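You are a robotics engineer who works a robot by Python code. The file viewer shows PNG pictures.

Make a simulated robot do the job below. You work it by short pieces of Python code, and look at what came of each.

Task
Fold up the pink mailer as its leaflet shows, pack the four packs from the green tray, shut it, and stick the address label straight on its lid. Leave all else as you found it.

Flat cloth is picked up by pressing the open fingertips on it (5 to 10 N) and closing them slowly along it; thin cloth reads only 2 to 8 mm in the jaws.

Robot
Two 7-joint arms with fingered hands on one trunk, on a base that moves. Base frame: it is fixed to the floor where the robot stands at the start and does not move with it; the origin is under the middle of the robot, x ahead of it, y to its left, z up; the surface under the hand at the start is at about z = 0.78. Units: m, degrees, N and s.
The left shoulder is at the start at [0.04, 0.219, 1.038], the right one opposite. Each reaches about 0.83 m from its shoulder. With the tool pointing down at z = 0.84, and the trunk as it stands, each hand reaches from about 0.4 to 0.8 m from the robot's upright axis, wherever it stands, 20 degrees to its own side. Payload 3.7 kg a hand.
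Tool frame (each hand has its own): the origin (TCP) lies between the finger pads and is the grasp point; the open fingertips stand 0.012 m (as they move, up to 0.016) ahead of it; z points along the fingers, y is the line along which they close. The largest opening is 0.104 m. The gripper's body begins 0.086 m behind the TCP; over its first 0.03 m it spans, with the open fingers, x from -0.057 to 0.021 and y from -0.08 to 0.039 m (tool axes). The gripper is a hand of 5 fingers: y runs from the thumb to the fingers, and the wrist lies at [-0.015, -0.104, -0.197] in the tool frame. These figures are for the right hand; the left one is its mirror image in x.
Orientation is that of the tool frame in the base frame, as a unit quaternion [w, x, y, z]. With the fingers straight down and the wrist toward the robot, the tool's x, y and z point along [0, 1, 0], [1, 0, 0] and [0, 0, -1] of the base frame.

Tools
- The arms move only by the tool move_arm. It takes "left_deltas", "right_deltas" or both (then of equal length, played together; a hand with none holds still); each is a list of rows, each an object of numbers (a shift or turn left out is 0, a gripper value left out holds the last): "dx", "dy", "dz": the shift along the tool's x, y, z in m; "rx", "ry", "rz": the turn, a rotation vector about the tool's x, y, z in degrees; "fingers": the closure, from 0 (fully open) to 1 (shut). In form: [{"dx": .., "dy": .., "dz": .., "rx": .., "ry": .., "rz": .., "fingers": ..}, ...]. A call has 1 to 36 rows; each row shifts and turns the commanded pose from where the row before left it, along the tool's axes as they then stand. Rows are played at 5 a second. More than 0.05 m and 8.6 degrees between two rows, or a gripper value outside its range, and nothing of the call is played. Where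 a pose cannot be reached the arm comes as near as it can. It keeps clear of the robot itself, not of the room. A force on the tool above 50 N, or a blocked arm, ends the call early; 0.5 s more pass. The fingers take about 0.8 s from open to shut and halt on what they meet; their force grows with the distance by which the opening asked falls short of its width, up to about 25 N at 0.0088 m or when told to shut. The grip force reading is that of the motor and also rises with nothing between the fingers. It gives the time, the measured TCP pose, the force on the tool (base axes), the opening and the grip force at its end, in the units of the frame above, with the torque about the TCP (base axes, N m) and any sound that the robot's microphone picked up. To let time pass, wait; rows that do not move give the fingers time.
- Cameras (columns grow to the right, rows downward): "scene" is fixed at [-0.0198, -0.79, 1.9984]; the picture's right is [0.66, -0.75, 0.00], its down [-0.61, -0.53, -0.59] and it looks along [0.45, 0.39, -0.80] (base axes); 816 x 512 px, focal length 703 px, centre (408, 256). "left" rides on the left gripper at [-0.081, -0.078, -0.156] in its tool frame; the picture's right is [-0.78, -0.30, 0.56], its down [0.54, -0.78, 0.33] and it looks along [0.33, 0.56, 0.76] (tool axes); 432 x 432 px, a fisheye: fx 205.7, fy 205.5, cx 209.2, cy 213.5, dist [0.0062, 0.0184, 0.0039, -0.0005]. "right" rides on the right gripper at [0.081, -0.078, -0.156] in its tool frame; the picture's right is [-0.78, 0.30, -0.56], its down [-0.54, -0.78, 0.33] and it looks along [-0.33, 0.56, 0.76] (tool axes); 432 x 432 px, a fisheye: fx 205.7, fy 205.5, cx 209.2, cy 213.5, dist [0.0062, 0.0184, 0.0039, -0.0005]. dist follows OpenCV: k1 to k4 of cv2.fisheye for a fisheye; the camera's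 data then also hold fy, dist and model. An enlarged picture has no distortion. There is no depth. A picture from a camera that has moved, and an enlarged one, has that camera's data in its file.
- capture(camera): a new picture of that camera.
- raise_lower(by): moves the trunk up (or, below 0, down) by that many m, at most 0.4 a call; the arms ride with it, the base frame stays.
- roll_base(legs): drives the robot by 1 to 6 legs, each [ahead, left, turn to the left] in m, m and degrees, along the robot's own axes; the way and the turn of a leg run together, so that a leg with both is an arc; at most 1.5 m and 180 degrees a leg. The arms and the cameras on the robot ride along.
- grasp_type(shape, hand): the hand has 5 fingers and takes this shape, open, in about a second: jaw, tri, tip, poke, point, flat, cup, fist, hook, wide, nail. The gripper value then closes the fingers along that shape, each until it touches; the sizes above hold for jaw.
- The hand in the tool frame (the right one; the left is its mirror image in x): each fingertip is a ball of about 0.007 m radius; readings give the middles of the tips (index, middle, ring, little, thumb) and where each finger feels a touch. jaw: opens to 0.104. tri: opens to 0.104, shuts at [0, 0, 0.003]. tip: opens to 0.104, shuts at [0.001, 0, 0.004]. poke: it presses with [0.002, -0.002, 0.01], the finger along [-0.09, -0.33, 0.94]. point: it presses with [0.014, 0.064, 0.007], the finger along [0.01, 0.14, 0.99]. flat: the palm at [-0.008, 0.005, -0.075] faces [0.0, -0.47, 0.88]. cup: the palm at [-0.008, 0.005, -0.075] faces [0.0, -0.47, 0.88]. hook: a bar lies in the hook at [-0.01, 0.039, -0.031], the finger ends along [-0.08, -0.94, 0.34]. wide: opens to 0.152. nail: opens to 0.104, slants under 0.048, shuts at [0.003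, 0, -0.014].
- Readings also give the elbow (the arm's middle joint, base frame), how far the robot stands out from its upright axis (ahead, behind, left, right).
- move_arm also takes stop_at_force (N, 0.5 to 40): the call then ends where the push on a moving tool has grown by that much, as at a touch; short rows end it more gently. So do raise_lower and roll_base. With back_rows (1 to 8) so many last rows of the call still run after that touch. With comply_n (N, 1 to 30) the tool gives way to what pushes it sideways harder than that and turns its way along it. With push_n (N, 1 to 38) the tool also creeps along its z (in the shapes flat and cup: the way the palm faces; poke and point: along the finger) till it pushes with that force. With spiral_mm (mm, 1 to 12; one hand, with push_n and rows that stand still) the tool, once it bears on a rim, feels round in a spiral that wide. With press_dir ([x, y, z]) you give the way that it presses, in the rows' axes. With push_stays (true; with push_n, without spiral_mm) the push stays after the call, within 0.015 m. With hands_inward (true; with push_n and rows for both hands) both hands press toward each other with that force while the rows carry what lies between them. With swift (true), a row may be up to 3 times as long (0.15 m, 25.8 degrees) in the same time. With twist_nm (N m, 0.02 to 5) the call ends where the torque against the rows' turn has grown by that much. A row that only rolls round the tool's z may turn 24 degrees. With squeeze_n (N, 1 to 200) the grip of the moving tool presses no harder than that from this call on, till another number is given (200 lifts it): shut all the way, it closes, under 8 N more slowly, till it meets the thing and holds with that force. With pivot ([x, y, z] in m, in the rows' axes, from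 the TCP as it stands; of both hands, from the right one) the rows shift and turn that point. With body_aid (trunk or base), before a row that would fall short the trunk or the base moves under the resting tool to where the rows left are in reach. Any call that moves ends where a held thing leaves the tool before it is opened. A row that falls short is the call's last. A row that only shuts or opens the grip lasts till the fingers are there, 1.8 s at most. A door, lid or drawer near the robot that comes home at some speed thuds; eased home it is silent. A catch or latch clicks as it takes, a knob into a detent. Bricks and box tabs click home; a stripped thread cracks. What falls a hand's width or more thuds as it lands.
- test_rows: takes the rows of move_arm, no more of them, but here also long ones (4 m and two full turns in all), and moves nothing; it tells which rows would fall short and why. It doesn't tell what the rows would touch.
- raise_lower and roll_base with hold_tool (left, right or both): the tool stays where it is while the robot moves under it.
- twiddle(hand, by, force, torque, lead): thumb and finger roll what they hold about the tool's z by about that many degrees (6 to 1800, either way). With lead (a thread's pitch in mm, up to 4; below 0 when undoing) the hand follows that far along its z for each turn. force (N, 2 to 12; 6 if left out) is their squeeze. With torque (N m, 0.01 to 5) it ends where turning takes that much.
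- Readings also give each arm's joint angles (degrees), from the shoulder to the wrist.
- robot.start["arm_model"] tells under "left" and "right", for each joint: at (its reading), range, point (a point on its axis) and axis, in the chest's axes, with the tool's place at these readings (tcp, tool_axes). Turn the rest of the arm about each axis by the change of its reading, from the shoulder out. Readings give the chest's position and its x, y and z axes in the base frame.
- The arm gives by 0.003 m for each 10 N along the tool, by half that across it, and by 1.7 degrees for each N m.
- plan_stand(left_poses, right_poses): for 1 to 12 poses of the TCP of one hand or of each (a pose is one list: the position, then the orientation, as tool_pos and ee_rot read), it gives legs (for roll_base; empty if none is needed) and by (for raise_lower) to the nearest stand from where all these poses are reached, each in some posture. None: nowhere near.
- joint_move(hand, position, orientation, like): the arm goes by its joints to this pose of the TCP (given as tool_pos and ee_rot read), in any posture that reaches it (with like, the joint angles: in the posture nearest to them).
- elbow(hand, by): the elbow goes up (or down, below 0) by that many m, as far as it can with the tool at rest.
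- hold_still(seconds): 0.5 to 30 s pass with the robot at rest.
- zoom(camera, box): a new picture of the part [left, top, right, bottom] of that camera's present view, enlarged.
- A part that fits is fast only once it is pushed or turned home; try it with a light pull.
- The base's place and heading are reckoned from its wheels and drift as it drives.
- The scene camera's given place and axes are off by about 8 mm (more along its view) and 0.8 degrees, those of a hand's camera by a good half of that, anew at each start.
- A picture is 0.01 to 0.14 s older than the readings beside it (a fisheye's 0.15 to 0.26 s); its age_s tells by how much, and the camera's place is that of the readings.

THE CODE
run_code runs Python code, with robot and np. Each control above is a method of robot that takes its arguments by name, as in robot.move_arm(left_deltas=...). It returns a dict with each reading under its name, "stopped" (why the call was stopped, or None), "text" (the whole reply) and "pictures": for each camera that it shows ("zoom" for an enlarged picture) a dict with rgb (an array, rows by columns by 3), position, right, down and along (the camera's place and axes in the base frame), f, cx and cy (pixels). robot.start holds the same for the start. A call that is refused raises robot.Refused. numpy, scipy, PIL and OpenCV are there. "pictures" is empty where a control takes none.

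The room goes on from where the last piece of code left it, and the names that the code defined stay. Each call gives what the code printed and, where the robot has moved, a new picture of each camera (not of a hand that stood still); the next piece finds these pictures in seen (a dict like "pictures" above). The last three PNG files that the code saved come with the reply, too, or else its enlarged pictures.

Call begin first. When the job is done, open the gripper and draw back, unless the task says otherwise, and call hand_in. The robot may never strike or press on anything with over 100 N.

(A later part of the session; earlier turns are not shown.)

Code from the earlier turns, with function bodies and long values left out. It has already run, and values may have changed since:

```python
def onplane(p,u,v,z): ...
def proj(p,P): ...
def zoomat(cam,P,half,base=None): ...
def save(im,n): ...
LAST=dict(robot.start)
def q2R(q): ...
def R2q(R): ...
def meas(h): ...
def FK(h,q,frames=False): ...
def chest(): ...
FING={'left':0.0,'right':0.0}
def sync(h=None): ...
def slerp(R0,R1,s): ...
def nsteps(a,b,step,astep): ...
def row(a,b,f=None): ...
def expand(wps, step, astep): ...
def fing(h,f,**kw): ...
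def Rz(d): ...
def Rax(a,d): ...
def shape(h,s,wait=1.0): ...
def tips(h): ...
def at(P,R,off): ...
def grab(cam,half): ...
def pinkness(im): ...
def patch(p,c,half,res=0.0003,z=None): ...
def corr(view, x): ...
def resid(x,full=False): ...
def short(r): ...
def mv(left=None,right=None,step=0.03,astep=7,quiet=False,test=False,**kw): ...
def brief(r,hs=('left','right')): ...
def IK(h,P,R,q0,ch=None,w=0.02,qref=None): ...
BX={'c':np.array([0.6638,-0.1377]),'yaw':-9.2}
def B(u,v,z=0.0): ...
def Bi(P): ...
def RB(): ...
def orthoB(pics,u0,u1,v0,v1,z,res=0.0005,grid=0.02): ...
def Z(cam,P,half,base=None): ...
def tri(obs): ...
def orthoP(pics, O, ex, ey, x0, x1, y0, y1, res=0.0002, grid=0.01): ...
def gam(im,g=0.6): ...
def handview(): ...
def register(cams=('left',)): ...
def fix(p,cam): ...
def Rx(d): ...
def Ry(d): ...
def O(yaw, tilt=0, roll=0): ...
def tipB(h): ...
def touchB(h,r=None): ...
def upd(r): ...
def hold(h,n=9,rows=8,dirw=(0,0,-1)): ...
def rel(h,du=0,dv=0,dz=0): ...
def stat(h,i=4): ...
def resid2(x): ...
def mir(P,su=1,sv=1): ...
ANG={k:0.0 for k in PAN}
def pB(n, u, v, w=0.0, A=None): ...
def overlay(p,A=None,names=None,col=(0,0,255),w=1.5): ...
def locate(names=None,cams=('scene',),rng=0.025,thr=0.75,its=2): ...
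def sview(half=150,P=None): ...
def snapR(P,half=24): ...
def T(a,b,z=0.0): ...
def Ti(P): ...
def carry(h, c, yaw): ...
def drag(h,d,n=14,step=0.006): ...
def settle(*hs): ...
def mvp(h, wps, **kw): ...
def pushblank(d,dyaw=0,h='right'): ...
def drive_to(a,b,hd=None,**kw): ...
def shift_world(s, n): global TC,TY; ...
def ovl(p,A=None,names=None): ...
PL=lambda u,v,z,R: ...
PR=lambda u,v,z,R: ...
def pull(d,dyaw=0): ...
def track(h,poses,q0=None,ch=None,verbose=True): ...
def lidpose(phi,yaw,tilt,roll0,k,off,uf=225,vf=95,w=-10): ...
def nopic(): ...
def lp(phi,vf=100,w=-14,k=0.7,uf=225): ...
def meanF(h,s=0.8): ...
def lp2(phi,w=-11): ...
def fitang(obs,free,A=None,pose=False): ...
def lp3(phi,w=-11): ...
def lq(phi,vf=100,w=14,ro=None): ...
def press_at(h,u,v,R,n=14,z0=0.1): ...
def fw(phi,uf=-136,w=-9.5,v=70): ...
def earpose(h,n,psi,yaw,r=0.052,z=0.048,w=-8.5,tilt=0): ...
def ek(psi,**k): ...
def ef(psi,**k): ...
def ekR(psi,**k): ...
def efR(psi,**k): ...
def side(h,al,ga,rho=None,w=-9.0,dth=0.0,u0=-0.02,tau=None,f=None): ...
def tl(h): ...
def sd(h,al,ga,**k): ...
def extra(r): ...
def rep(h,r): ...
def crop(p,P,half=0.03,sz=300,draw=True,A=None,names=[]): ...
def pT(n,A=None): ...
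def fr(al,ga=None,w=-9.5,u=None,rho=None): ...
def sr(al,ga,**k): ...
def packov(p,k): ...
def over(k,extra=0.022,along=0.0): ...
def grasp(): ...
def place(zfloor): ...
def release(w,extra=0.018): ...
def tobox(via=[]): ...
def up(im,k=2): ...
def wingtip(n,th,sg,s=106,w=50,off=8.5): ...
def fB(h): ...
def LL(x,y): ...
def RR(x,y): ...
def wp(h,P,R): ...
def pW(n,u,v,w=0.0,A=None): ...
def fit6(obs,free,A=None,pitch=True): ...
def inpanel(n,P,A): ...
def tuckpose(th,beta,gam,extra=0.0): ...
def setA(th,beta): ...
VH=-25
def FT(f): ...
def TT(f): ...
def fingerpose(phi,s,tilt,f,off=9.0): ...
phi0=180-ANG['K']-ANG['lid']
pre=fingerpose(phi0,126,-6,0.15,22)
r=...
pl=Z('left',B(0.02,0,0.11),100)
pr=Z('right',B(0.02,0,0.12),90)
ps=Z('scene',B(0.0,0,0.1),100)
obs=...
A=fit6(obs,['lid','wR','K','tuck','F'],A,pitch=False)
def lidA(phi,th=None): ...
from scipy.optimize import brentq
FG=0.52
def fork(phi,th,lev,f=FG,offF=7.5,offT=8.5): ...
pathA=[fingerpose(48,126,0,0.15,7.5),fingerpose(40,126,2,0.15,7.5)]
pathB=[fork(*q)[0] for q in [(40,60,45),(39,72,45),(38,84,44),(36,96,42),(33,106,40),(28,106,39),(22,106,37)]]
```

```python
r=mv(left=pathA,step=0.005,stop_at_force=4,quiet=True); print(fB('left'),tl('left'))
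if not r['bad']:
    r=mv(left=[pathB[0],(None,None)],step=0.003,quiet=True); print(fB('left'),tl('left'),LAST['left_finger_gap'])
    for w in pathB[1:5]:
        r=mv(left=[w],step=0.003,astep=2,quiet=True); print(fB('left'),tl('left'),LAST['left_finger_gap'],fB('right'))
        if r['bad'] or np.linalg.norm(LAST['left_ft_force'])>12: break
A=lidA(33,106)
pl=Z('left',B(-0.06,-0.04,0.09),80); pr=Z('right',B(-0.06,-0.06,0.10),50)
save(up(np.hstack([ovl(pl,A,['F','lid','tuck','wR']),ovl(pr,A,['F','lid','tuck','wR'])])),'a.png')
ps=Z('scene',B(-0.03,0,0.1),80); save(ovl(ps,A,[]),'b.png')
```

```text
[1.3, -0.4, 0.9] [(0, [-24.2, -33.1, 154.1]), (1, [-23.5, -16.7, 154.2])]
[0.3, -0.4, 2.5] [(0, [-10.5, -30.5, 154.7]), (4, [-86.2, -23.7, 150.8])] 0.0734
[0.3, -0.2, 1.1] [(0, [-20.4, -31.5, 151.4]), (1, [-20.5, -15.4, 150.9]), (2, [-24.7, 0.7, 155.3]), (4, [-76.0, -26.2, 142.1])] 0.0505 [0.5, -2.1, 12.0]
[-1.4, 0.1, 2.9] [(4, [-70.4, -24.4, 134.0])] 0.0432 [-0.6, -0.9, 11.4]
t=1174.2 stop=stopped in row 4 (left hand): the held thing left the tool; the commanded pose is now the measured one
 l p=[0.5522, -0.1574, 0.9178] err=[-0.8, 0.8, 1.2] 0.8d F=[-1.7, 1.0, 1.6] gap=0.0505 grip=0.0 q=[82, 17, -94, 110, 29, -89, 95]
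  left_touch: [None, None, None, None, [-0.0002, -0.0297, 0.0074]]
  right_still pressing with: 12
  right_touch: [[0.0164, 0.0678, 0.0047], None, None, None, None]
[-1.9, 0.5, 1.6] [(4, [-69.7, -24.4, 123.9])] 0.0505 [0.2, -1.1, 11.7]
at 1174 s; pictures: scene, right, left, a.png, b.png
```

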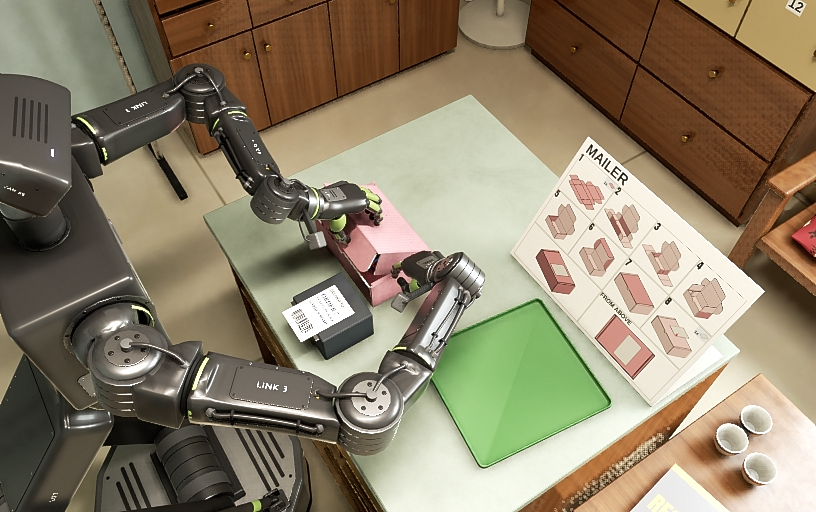

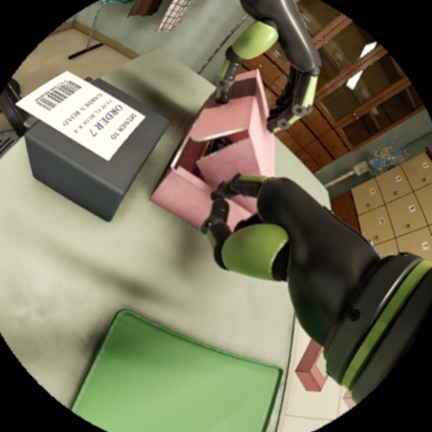

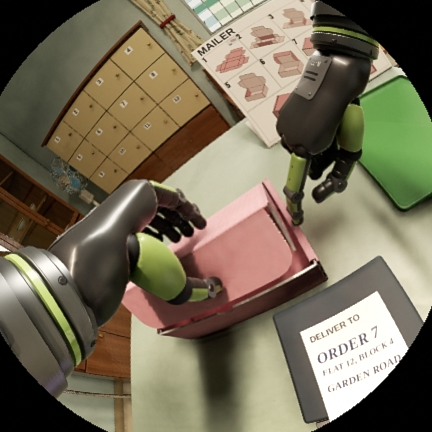

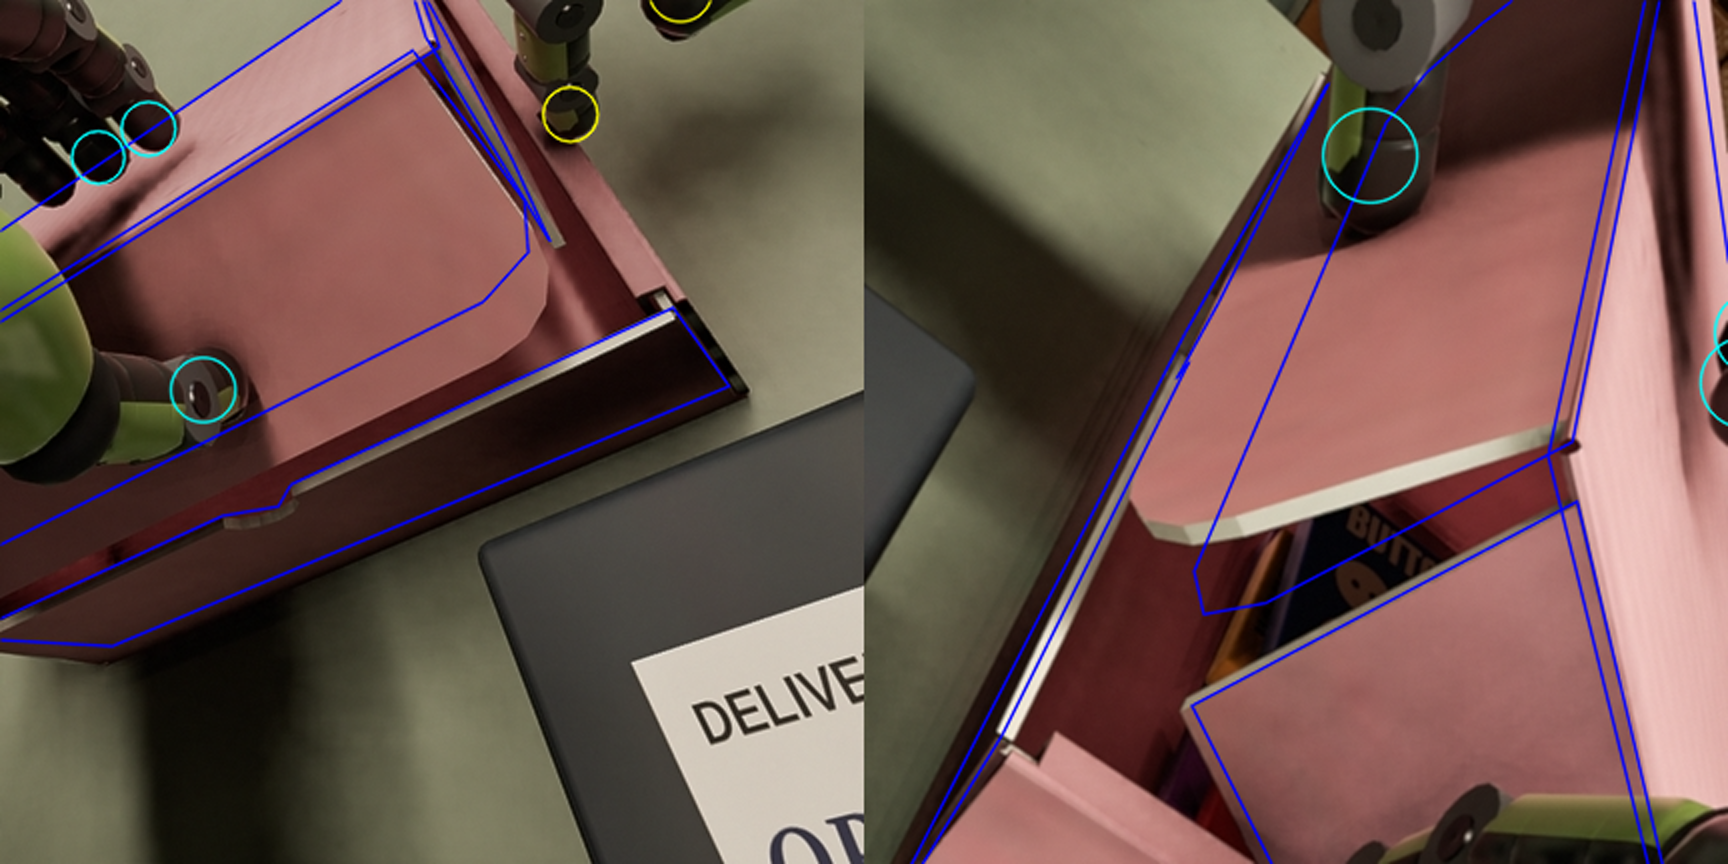

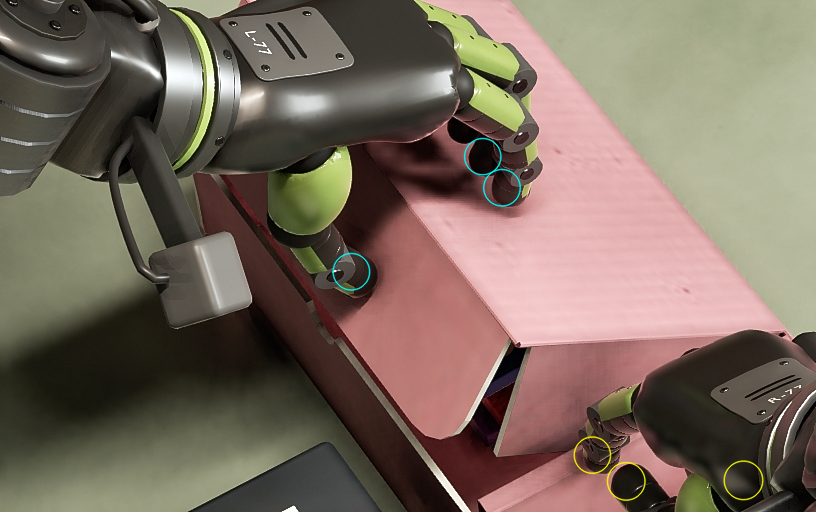

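```python
obs=[(pl,'tuck',356,-79,0,*LL(513,352)),(pl,'tuck',349,-94,0,*LL(547,305)),(pl,'lid',291,-104.5,0,*LL(437,45)),(pl,'wR',262,-166,0,*LL(560,245)),(pl,'F',-146,-112.5,0,*LL(672,315)),(pl,'base',-75,-116,-1.5,*LL(748,393)),(pl,'base',-75,116,-1.5,*LL(105,665)),
 (pr,'lid',291,-104.5,0,*RR(1575,445)),(pr,'tuck',356,-79,0,*RR(1132,497)),(pr,'tuck',349,-94,0,*RR(1170,535)),(pr,'tuck',336,-100,0,*RR(1215,532)),(pr,'wR',262,-166,0,*RR(1185,712)),(pr,'F',-146,-112.5,0,*RR(1003,735)),(pr,'F',-146,112.5,0,*RR(1322,75))]
A=fit6(obs,['lid','wR','K','tuck','F'],lidA(33,91),pitch=False); print(180-A['K']-A['lid'],inpanel('lid',tips('left')[0],A),inpanel('lid',tips('left')[1],A),inpanel('tuck',tips('left')[4],A))
print('tip',np.round(pB('tuck',356,0,-1.5,A)*1000,1),'wall',np.round(pB('F',-146,50,1.5,A)*1000,1))
print(FING,LAST['left_fingertips'])
save(up(np.hstack([ovl(pl,A,['F','lid','tuck','wR']),ovl(pr,A,['F','lid','tuck','wR'])])),'a.png')
```

```text
{'lid': 55.7, 'wR': 93.8, 'K': 91.4, 'tuck': 94.9, 'F': 87.0} res [-3.3, -0.4, -0.2, -2.5, -0.5, 0.3, -0.4, -1.0, 0.2, -1.1, 0.1, -0.1, 1.3, -0.1, -2.4, 0.1, 0.2, -1.5, -3.5, 0.1, 0.4, 0.4, -0.3, -0.2, -0.4, -0.7, -0.4, 0.3] [ 0.5987 -0.1438] yaw -14.96 pitch 0.0
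32.8997460070012 [254.3 -32.  -13.4] [252.9 -14.9 -14.5] [325.3 -23.9 -10.3]
tip [-80.9   0.   95.1] wall [-76.8  50.   73. ]
{'left': 0.52, 'right': 0.0} [[-0.0063, 0.0307, 0.0035], [0.0108, 0.0322, 0.0037], [0.0267, 0.0319, -0.0006], [0.0414, 0.0341, -0.0114], [0.0007, -0.0349, 0.0035]]
at 1174 s; pictures: a.png
```

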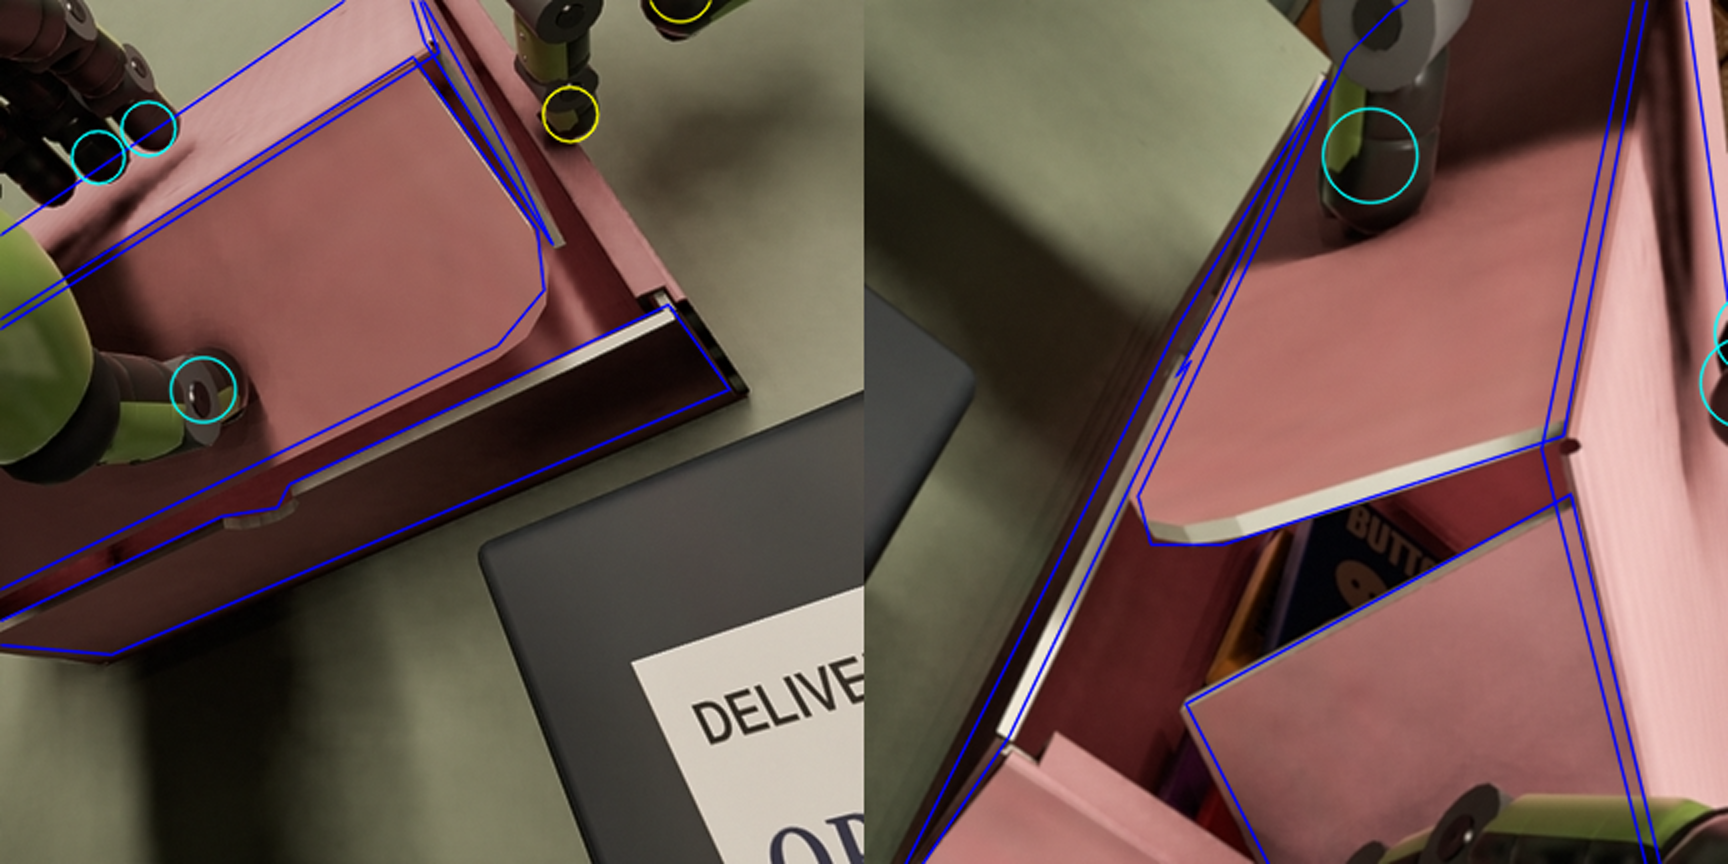

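```python
ANG.update({k:A[k] for k in('F','wR')})
for q in [(32.5,99,34.5),(31.5,103,34.5),(30.5,107.5,34.5)]:
    w,s,t=fork(*q,offF=8.5)
    for k in range(3):
        r=mv(left=[w],step=0.003,astep=2,quiet=True)
        if not r['bad'] or 'left the tool' not in (r.get('stopped') or ''): break
    print(q,round(s),round(t),fB('left'),tl('left'),LAST['left_finger_gap'],fB('right'))
    if r['bad'] or np.linalg.norm(LAST['left_ft_force'])>12: break
A=lidA(30.5,107.5)
pl=Z('left',B(-0.06,-0.04,0.09),80); pr=Z('right',B(-0.06,-0.06,0.10),50)
save(up(np.hstack([ovl(pl,A,['F','lid','tuck','wR']),ovl(pr,A,['F','lid','tuck','wR'])])),'a.png')
```

```text
(32.5, 99, 34.5) 100 11 [-4.2, 1.3, 1.7] [(4, [-66.6, -25.6, 120.2])] 0.0505 [0.0, -1.6, 12.0]
(31.5, 103, 34.5) 97 12 [-4.4, 0.1, 2.8] [(4, [-65.0, -25.9, 117.0])] 0.0503 [0.3, -1.8, 11.0]
(30.5, 107.5, 34.5) 94 13 [-4.8, 0.9, 2.6] [(4, [-63.1, -25.6, 114.0])] 0.0496 [0.9, -1.4, 12.3]
at 1177 s; pictures: scene, left, a.png
```

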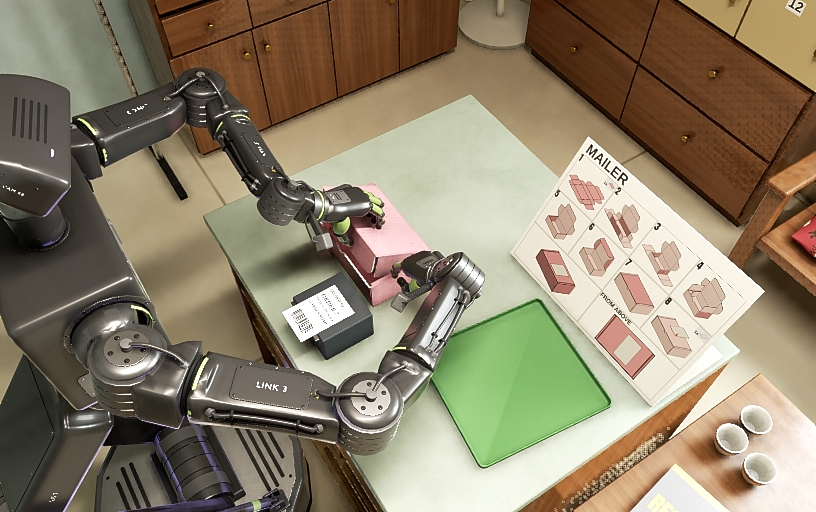

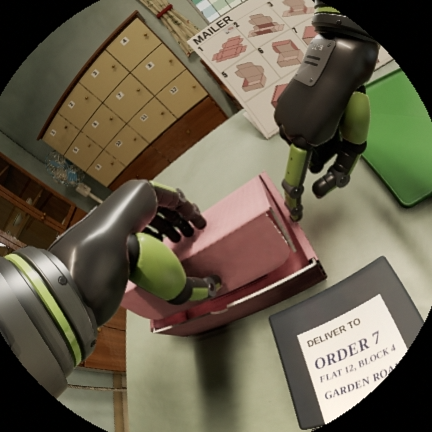

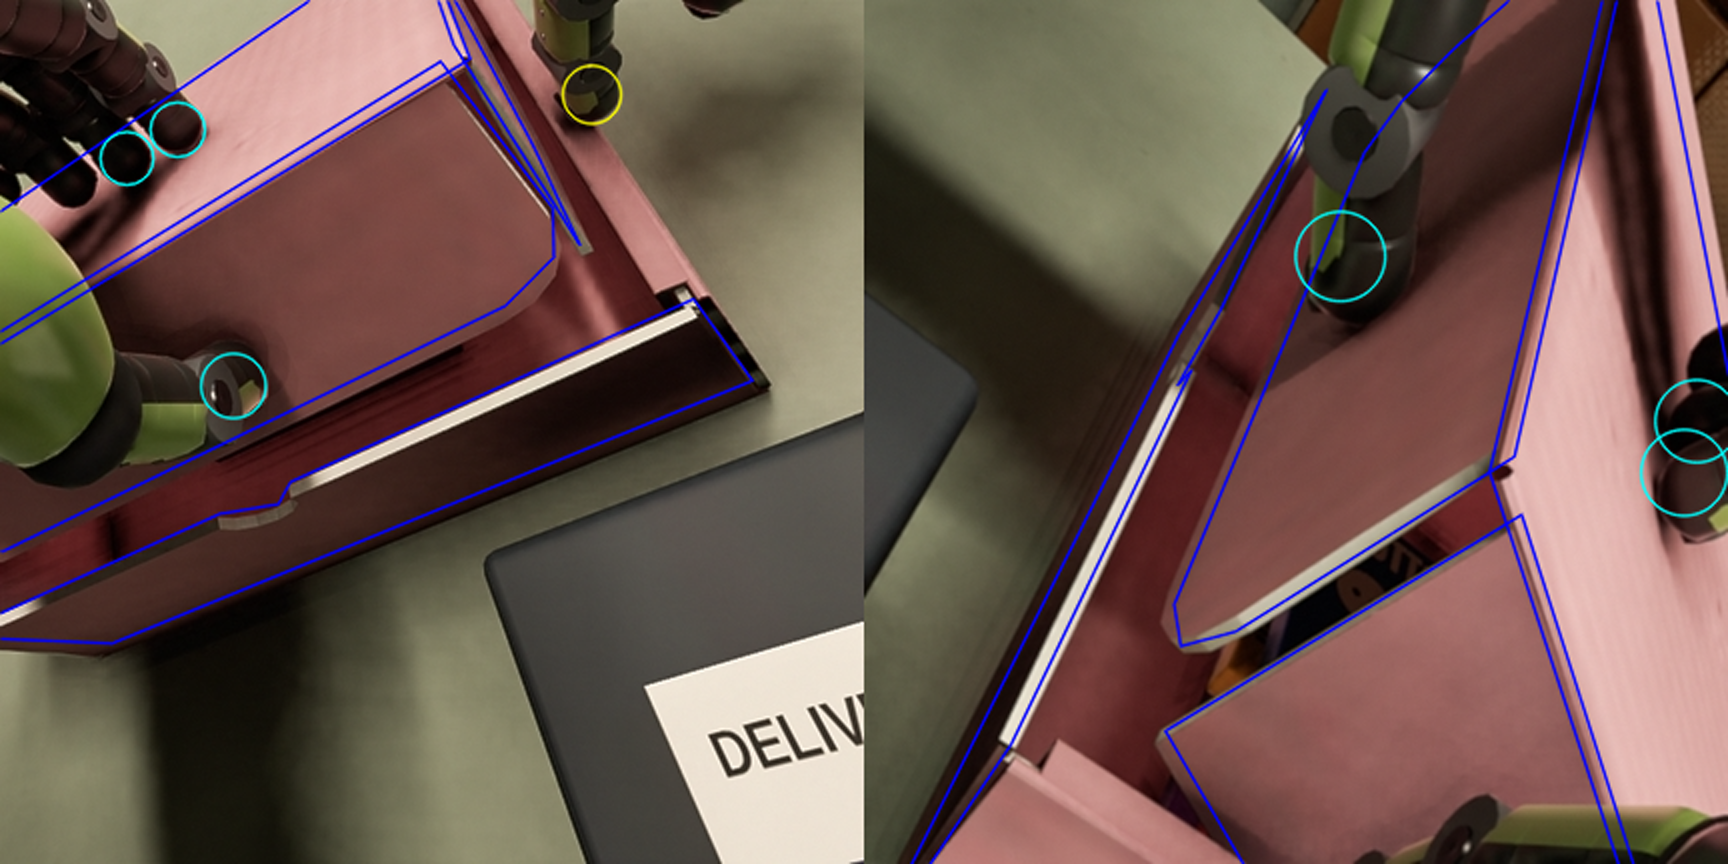

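```python
def go(w,**kw):
    for k in range(4):
        r=mv(left=[w],quiet=True,**kw)
        if not r['bad'] or 'left the tool' not in (r.get('stopped') or ''): break
    return r
for q in [(27.5,107,34.5),(25,106.5,34.5),(22.5,106,34),(20,105,33)]:
    w,s,t=fork(*q,offF=8.5)
    r=go(w,step=0.002,astep=2)
    print(q,round(s),round(t),fB('left'),tl('left'),LAST['left_finger_gap'],fB('right'))
    if r['bad'] or np.linalg.norm(LAST['left_ft_force'])>10: break
A=lidA(q[0],q[1])
pl=Z('left',B(-0.06,-0.02,0.09),90); pr=Z('right',B(-0.06,-0.06,0.09),50)
save(up(np.hstack([ovl(pl,A,['F','lid','tuck','wR']),ovl(pr,A,['F','lid','tuck','wR'])])),'a.png')
```

```text
(27.5, 107, 34.5) 95 16 [-3.7, 0.4, 1.8] [(4, [-65.4, -25.3, 106.7])] 0.0494 [0.2, -2.1, 12.9]
(25, 106.5, 34.5) 95 18 [-3.3, 1.6, 2.1] [(4, [-66.0, -24.9, 100.9])] 0.0496 [0.7, -0.7, 12.6]
(22.5, 106, 34) 95 20 [-3.2, 0.5, 1.7] [(4, [-66.9, -24.6, 93.3])] 0.0499 [0.2, -0.8, 12.2]
(20, 105, 33) 95 22 [-2.5, -0.6, 2.3] [(4, [-68.7, -25.7, 89.2])] 0.0504 [0.2, -1.7, 12.6]
at 1181 s; pictures: scene, left, a.png
```

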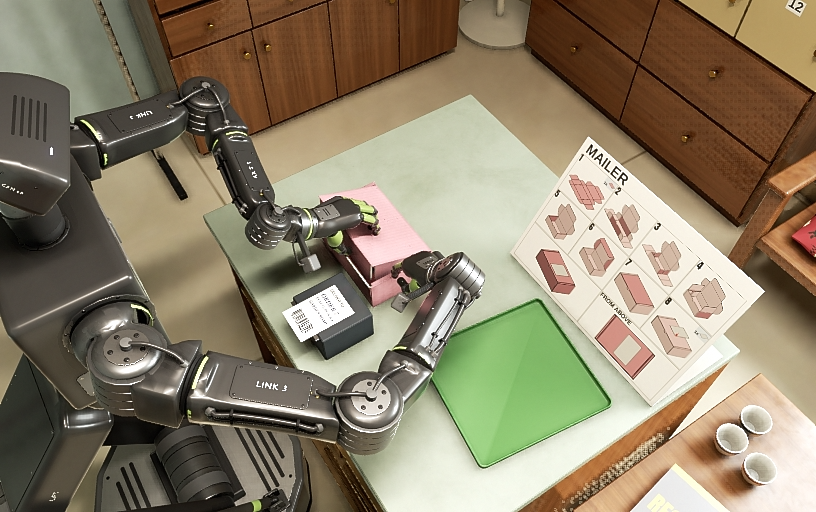

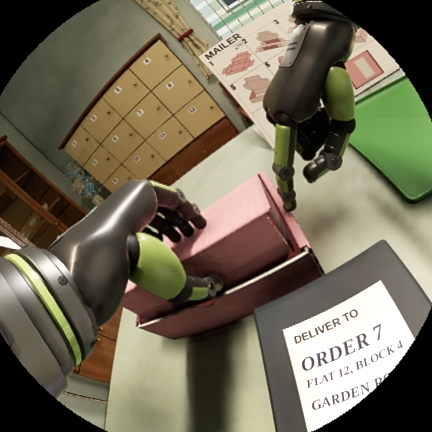

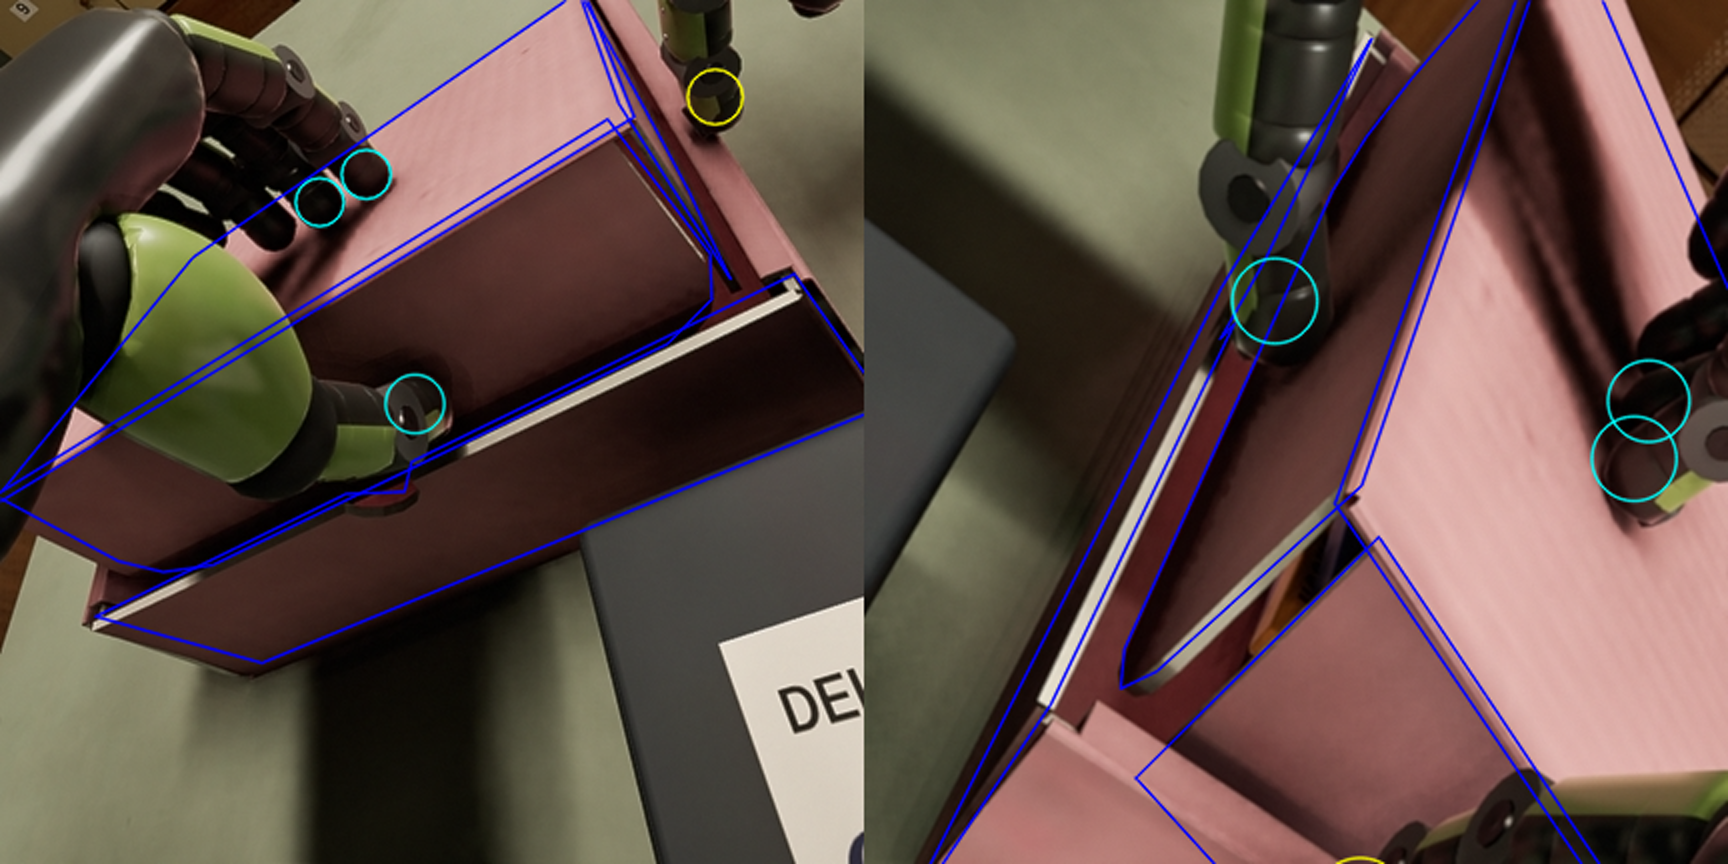

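```python
for q in [(20,100,22),(19.5,108,21),(19,118,20)]:
    r=go(fingerpose(q[0],q[1],q[2],FG,7.0),step=0.002,astep=2); print(q,fB('left'),tl('left'))
    if r['bad']: break
if not r['bad']:
  for q,vh in [((14,122,17),-20),((9,122,15),-14),((4,122,13),-8)]:
    VH=vh
    r=go(fingerpose(q[0],q[1],q[2],FG,7.0),step=0.003,astep=2,stop_at_force=6); print(q,fB('left'),tl('left'),fB('right')); extra(r)
    if r['bad']: break
A=lidA(q[0],92)
pl=Z('left',B(-0.03,0,0.07),100); pr=Z('right',B(-0.04,-0.06,0.08),70)
save(up(np.hstack([ovl(pl,A,[]),ovl(pr,A,[])])),'a.png')
ps=Z('scene',B(-0.0,0,0.07),90); save(ovl(ps,A,[]),'b.png')
```

```text
(20, 100, 22) [-0.2, 2.7, 2.6] [(0, [-20.8, -33.3, 107.8]), (1, [-16.2, -15.8, 106.3]), (4, [-72.3, -27.7, 87.8])]
(19.5, 108, 21) [2.0, 0.8, 2.6] [(0, [-30.1, -34.8, 108.3]), (1, [-25.5, -16.4, 108.7])]
(19, 118, 20) [1.5, -0.4, 2.1] [(1, [-35.6, -15.9, 109.4])]
(14, 122, 17) [0.5, -0.7, 2.0] [(1, [-43.9, -12.9, 100.8])] [0.8, -1.8, 13.3]
(9, 122, 15) [0.5, -0.4, 0.5] [(1, [-45.4, -8.0, 90.4])] [-0.0, -1.1, 12.6]
(4, 122, 13) [0.0, 0.2, 0.9] [(1, [-48.6, 0.4, 79.9])] [0.4, 1.1, 11.8]
at 1189 s; pictures: scene, left, a.png, b.png
```

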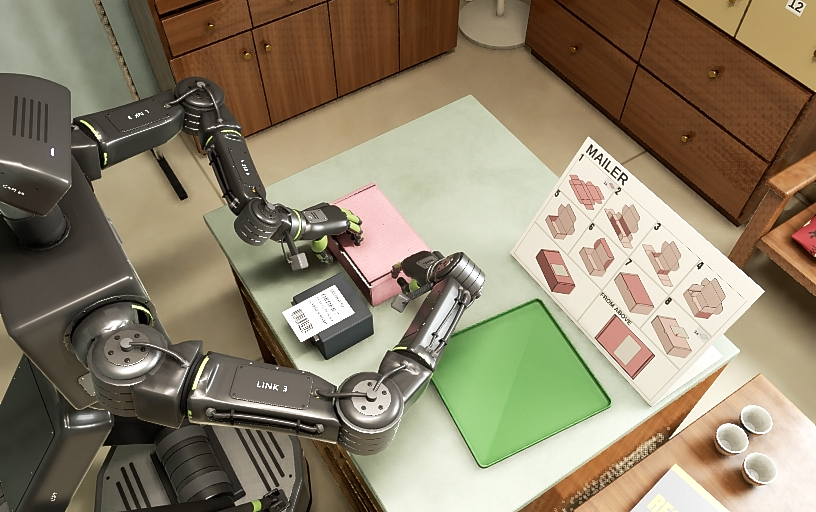

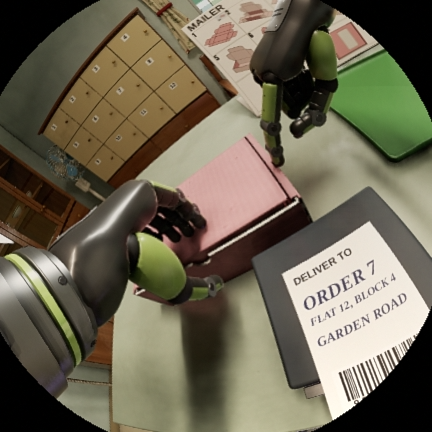

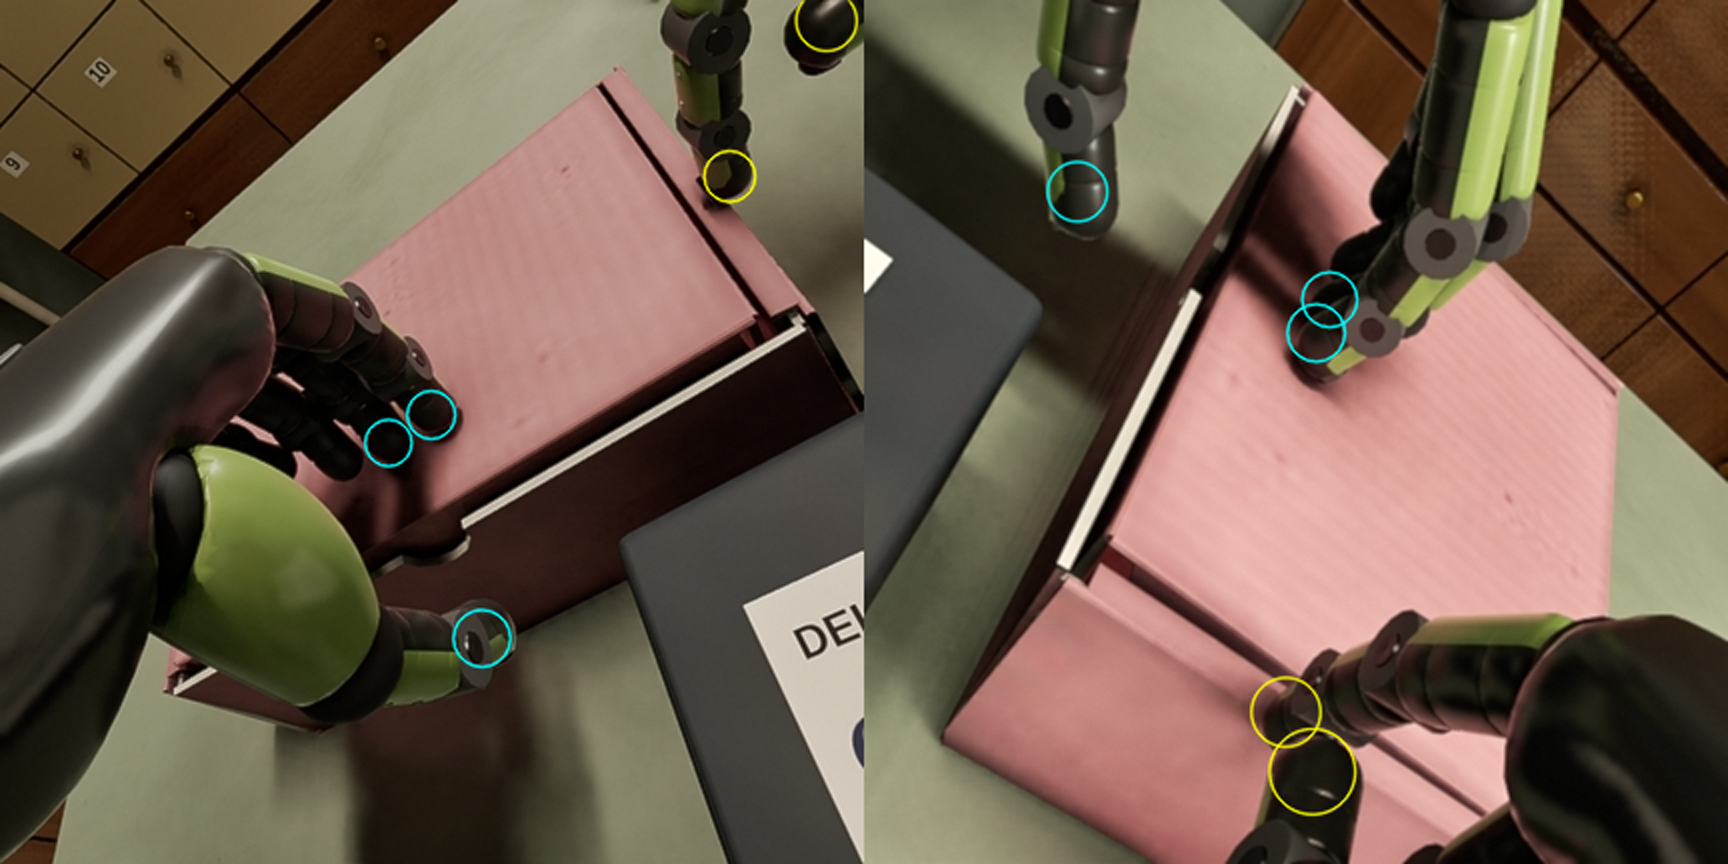

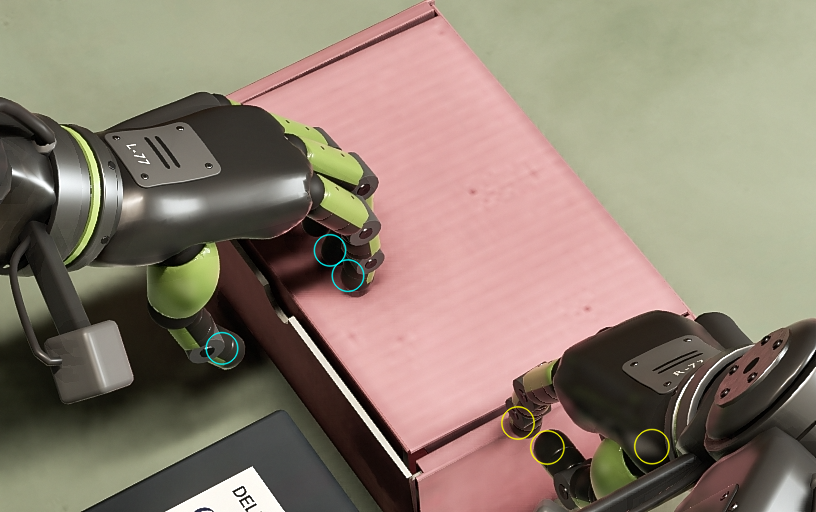

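```python
for i in range(7):
    r=mv(left=[rel('left',0,0,-0.002)],step=0.001,stop_at_force=4,quiet=True); print(fB('left'),tl('left')); extra(r)
    if r['bad'] or LAST['left_ft_force'][2]>4.5: break
print(meanF('left'),tl('left'))
r=mv(left=[rel('left',0,0,0.015)],step=0.002,quiet=True); print(fB('left'),tl('left'))
r=mv(left=[rel('left',-0.01,0.02,0.05)],step=0.015,quiet=True)
pl=Z('left',B(-0.03,0,0.07),100); pr=Z('right',B(-0.04,-0.06,0.08),70)
save(up(np.hstack([ovl(pl,A,[]),ovl(pr,A,[])])),'a.png')
ps=Z('scene',B(-0.0,0,0.07),90); save(ovl(ps,A,[]),'b.png')
```

```text
[-1.2, 0.6, 1.5] [(1, [-47.7, 0.2, 77.2])]
[-0.0, -0.3, 0.1] [(1, [-46.8, -1.9, 75.3])]
[0.3, 1.3, 1.5] [(1, [-46.8, -3.1, 72.7])]
[-0.2, -0.5, 2.4] [(1, [-47.6, 0.3, 71.8])]
[0.3, -1.0, 4.7] [(1, [-46.1, -3.6, 70.8])]
[-0.31 -0.74  4.89] [(1, [-45.8, -3.0, 71.2])]
[-0.6, -0.8, 0.2] []
at 1198 s; pictures: scene, right, left, a.png, b.png
```

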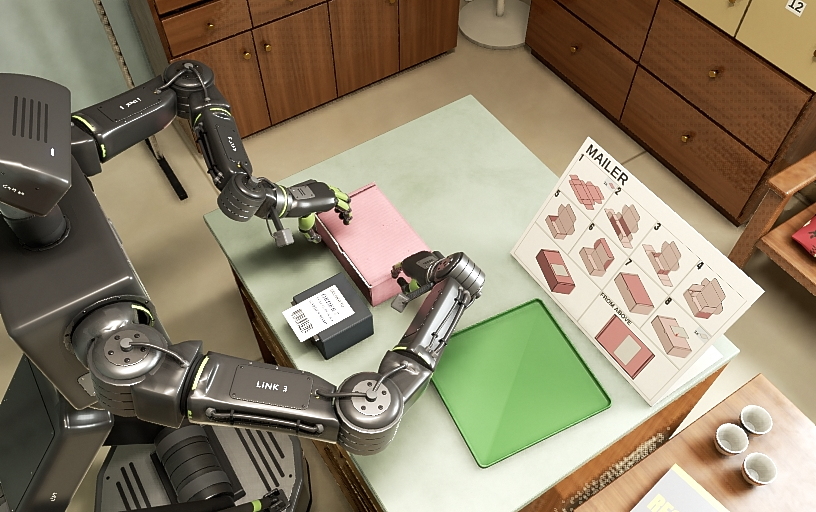

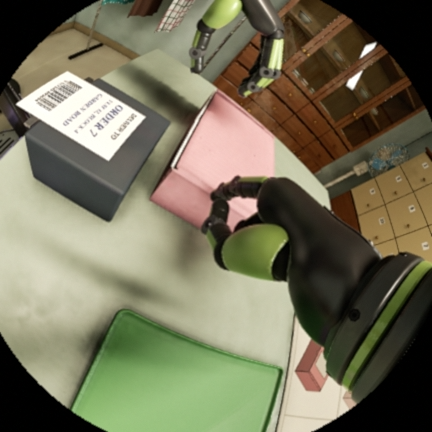

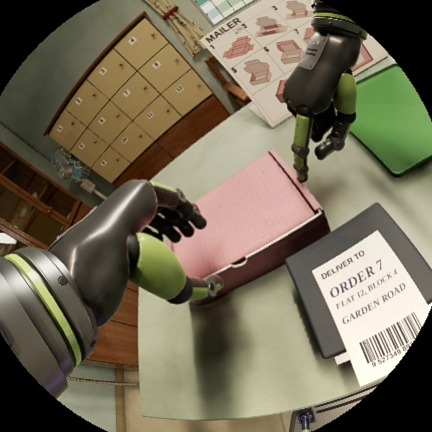

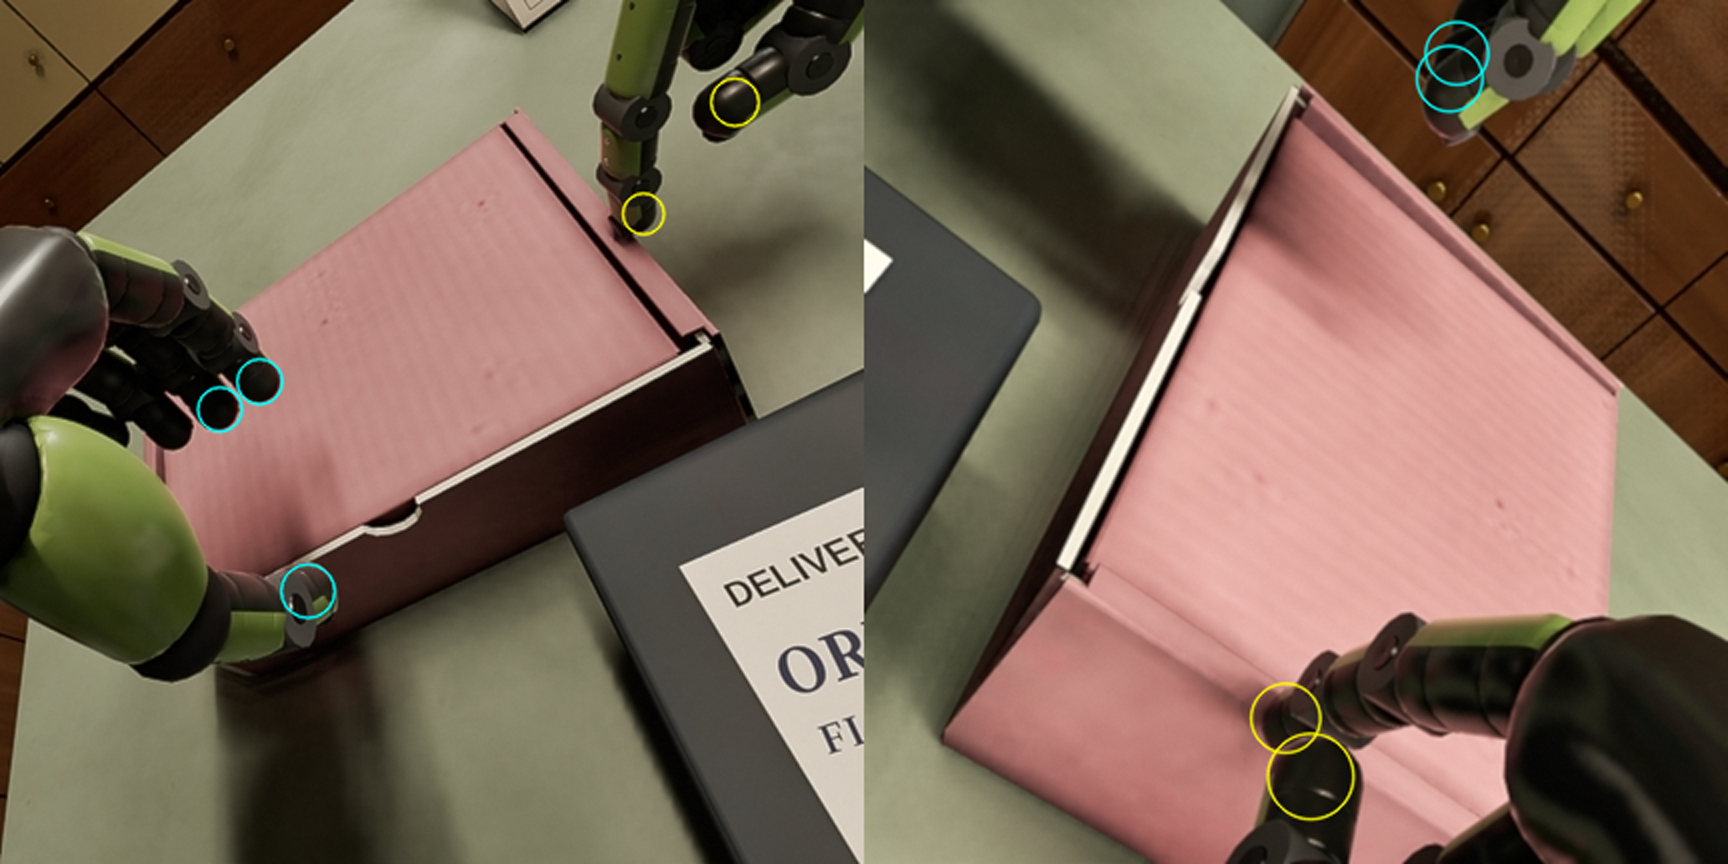

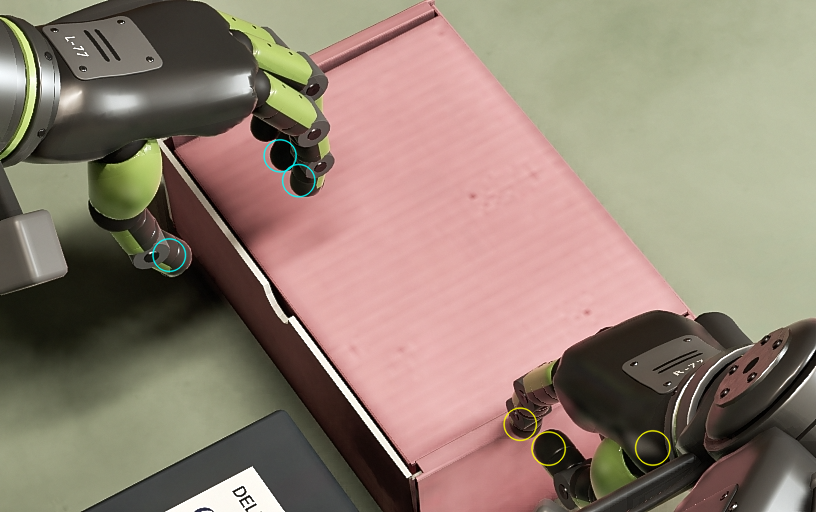

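```python
sync('right')
r=mv(right=[rel('right',0,0,0.004)],step=0.001,quiet=True)
r=mv(right=[rel('right',0,0,0.04),wp('right',B(-0.04,-0.2,0.2),O(60,10))],left=[rel('left',0,0.02,0.03),(B(-0.07,0.15,0.2),O(-30,10),0.0)],step=0.02,quiet=True)
settle('left','right')
ps=Z('scene',T(0.17,0.36,0.07),110); save(ps['rgb'],'a.png')
p1=robot.zoom(camera='scene',box=[520,230,700,400])['pictures']['zoom']; save(p1['rgb'],'b.png')
pl=Z('left',T(0.09,0.41,0.07),45); pr=Z('right',T(0.09,0.41,0.07),60)
save(up(np.hstack([pl['rgb'],pr['rgb']])),'c.png')
```

```text
at 1202 s; pictures: scene, right, left, a.png, b.png, c.png
```

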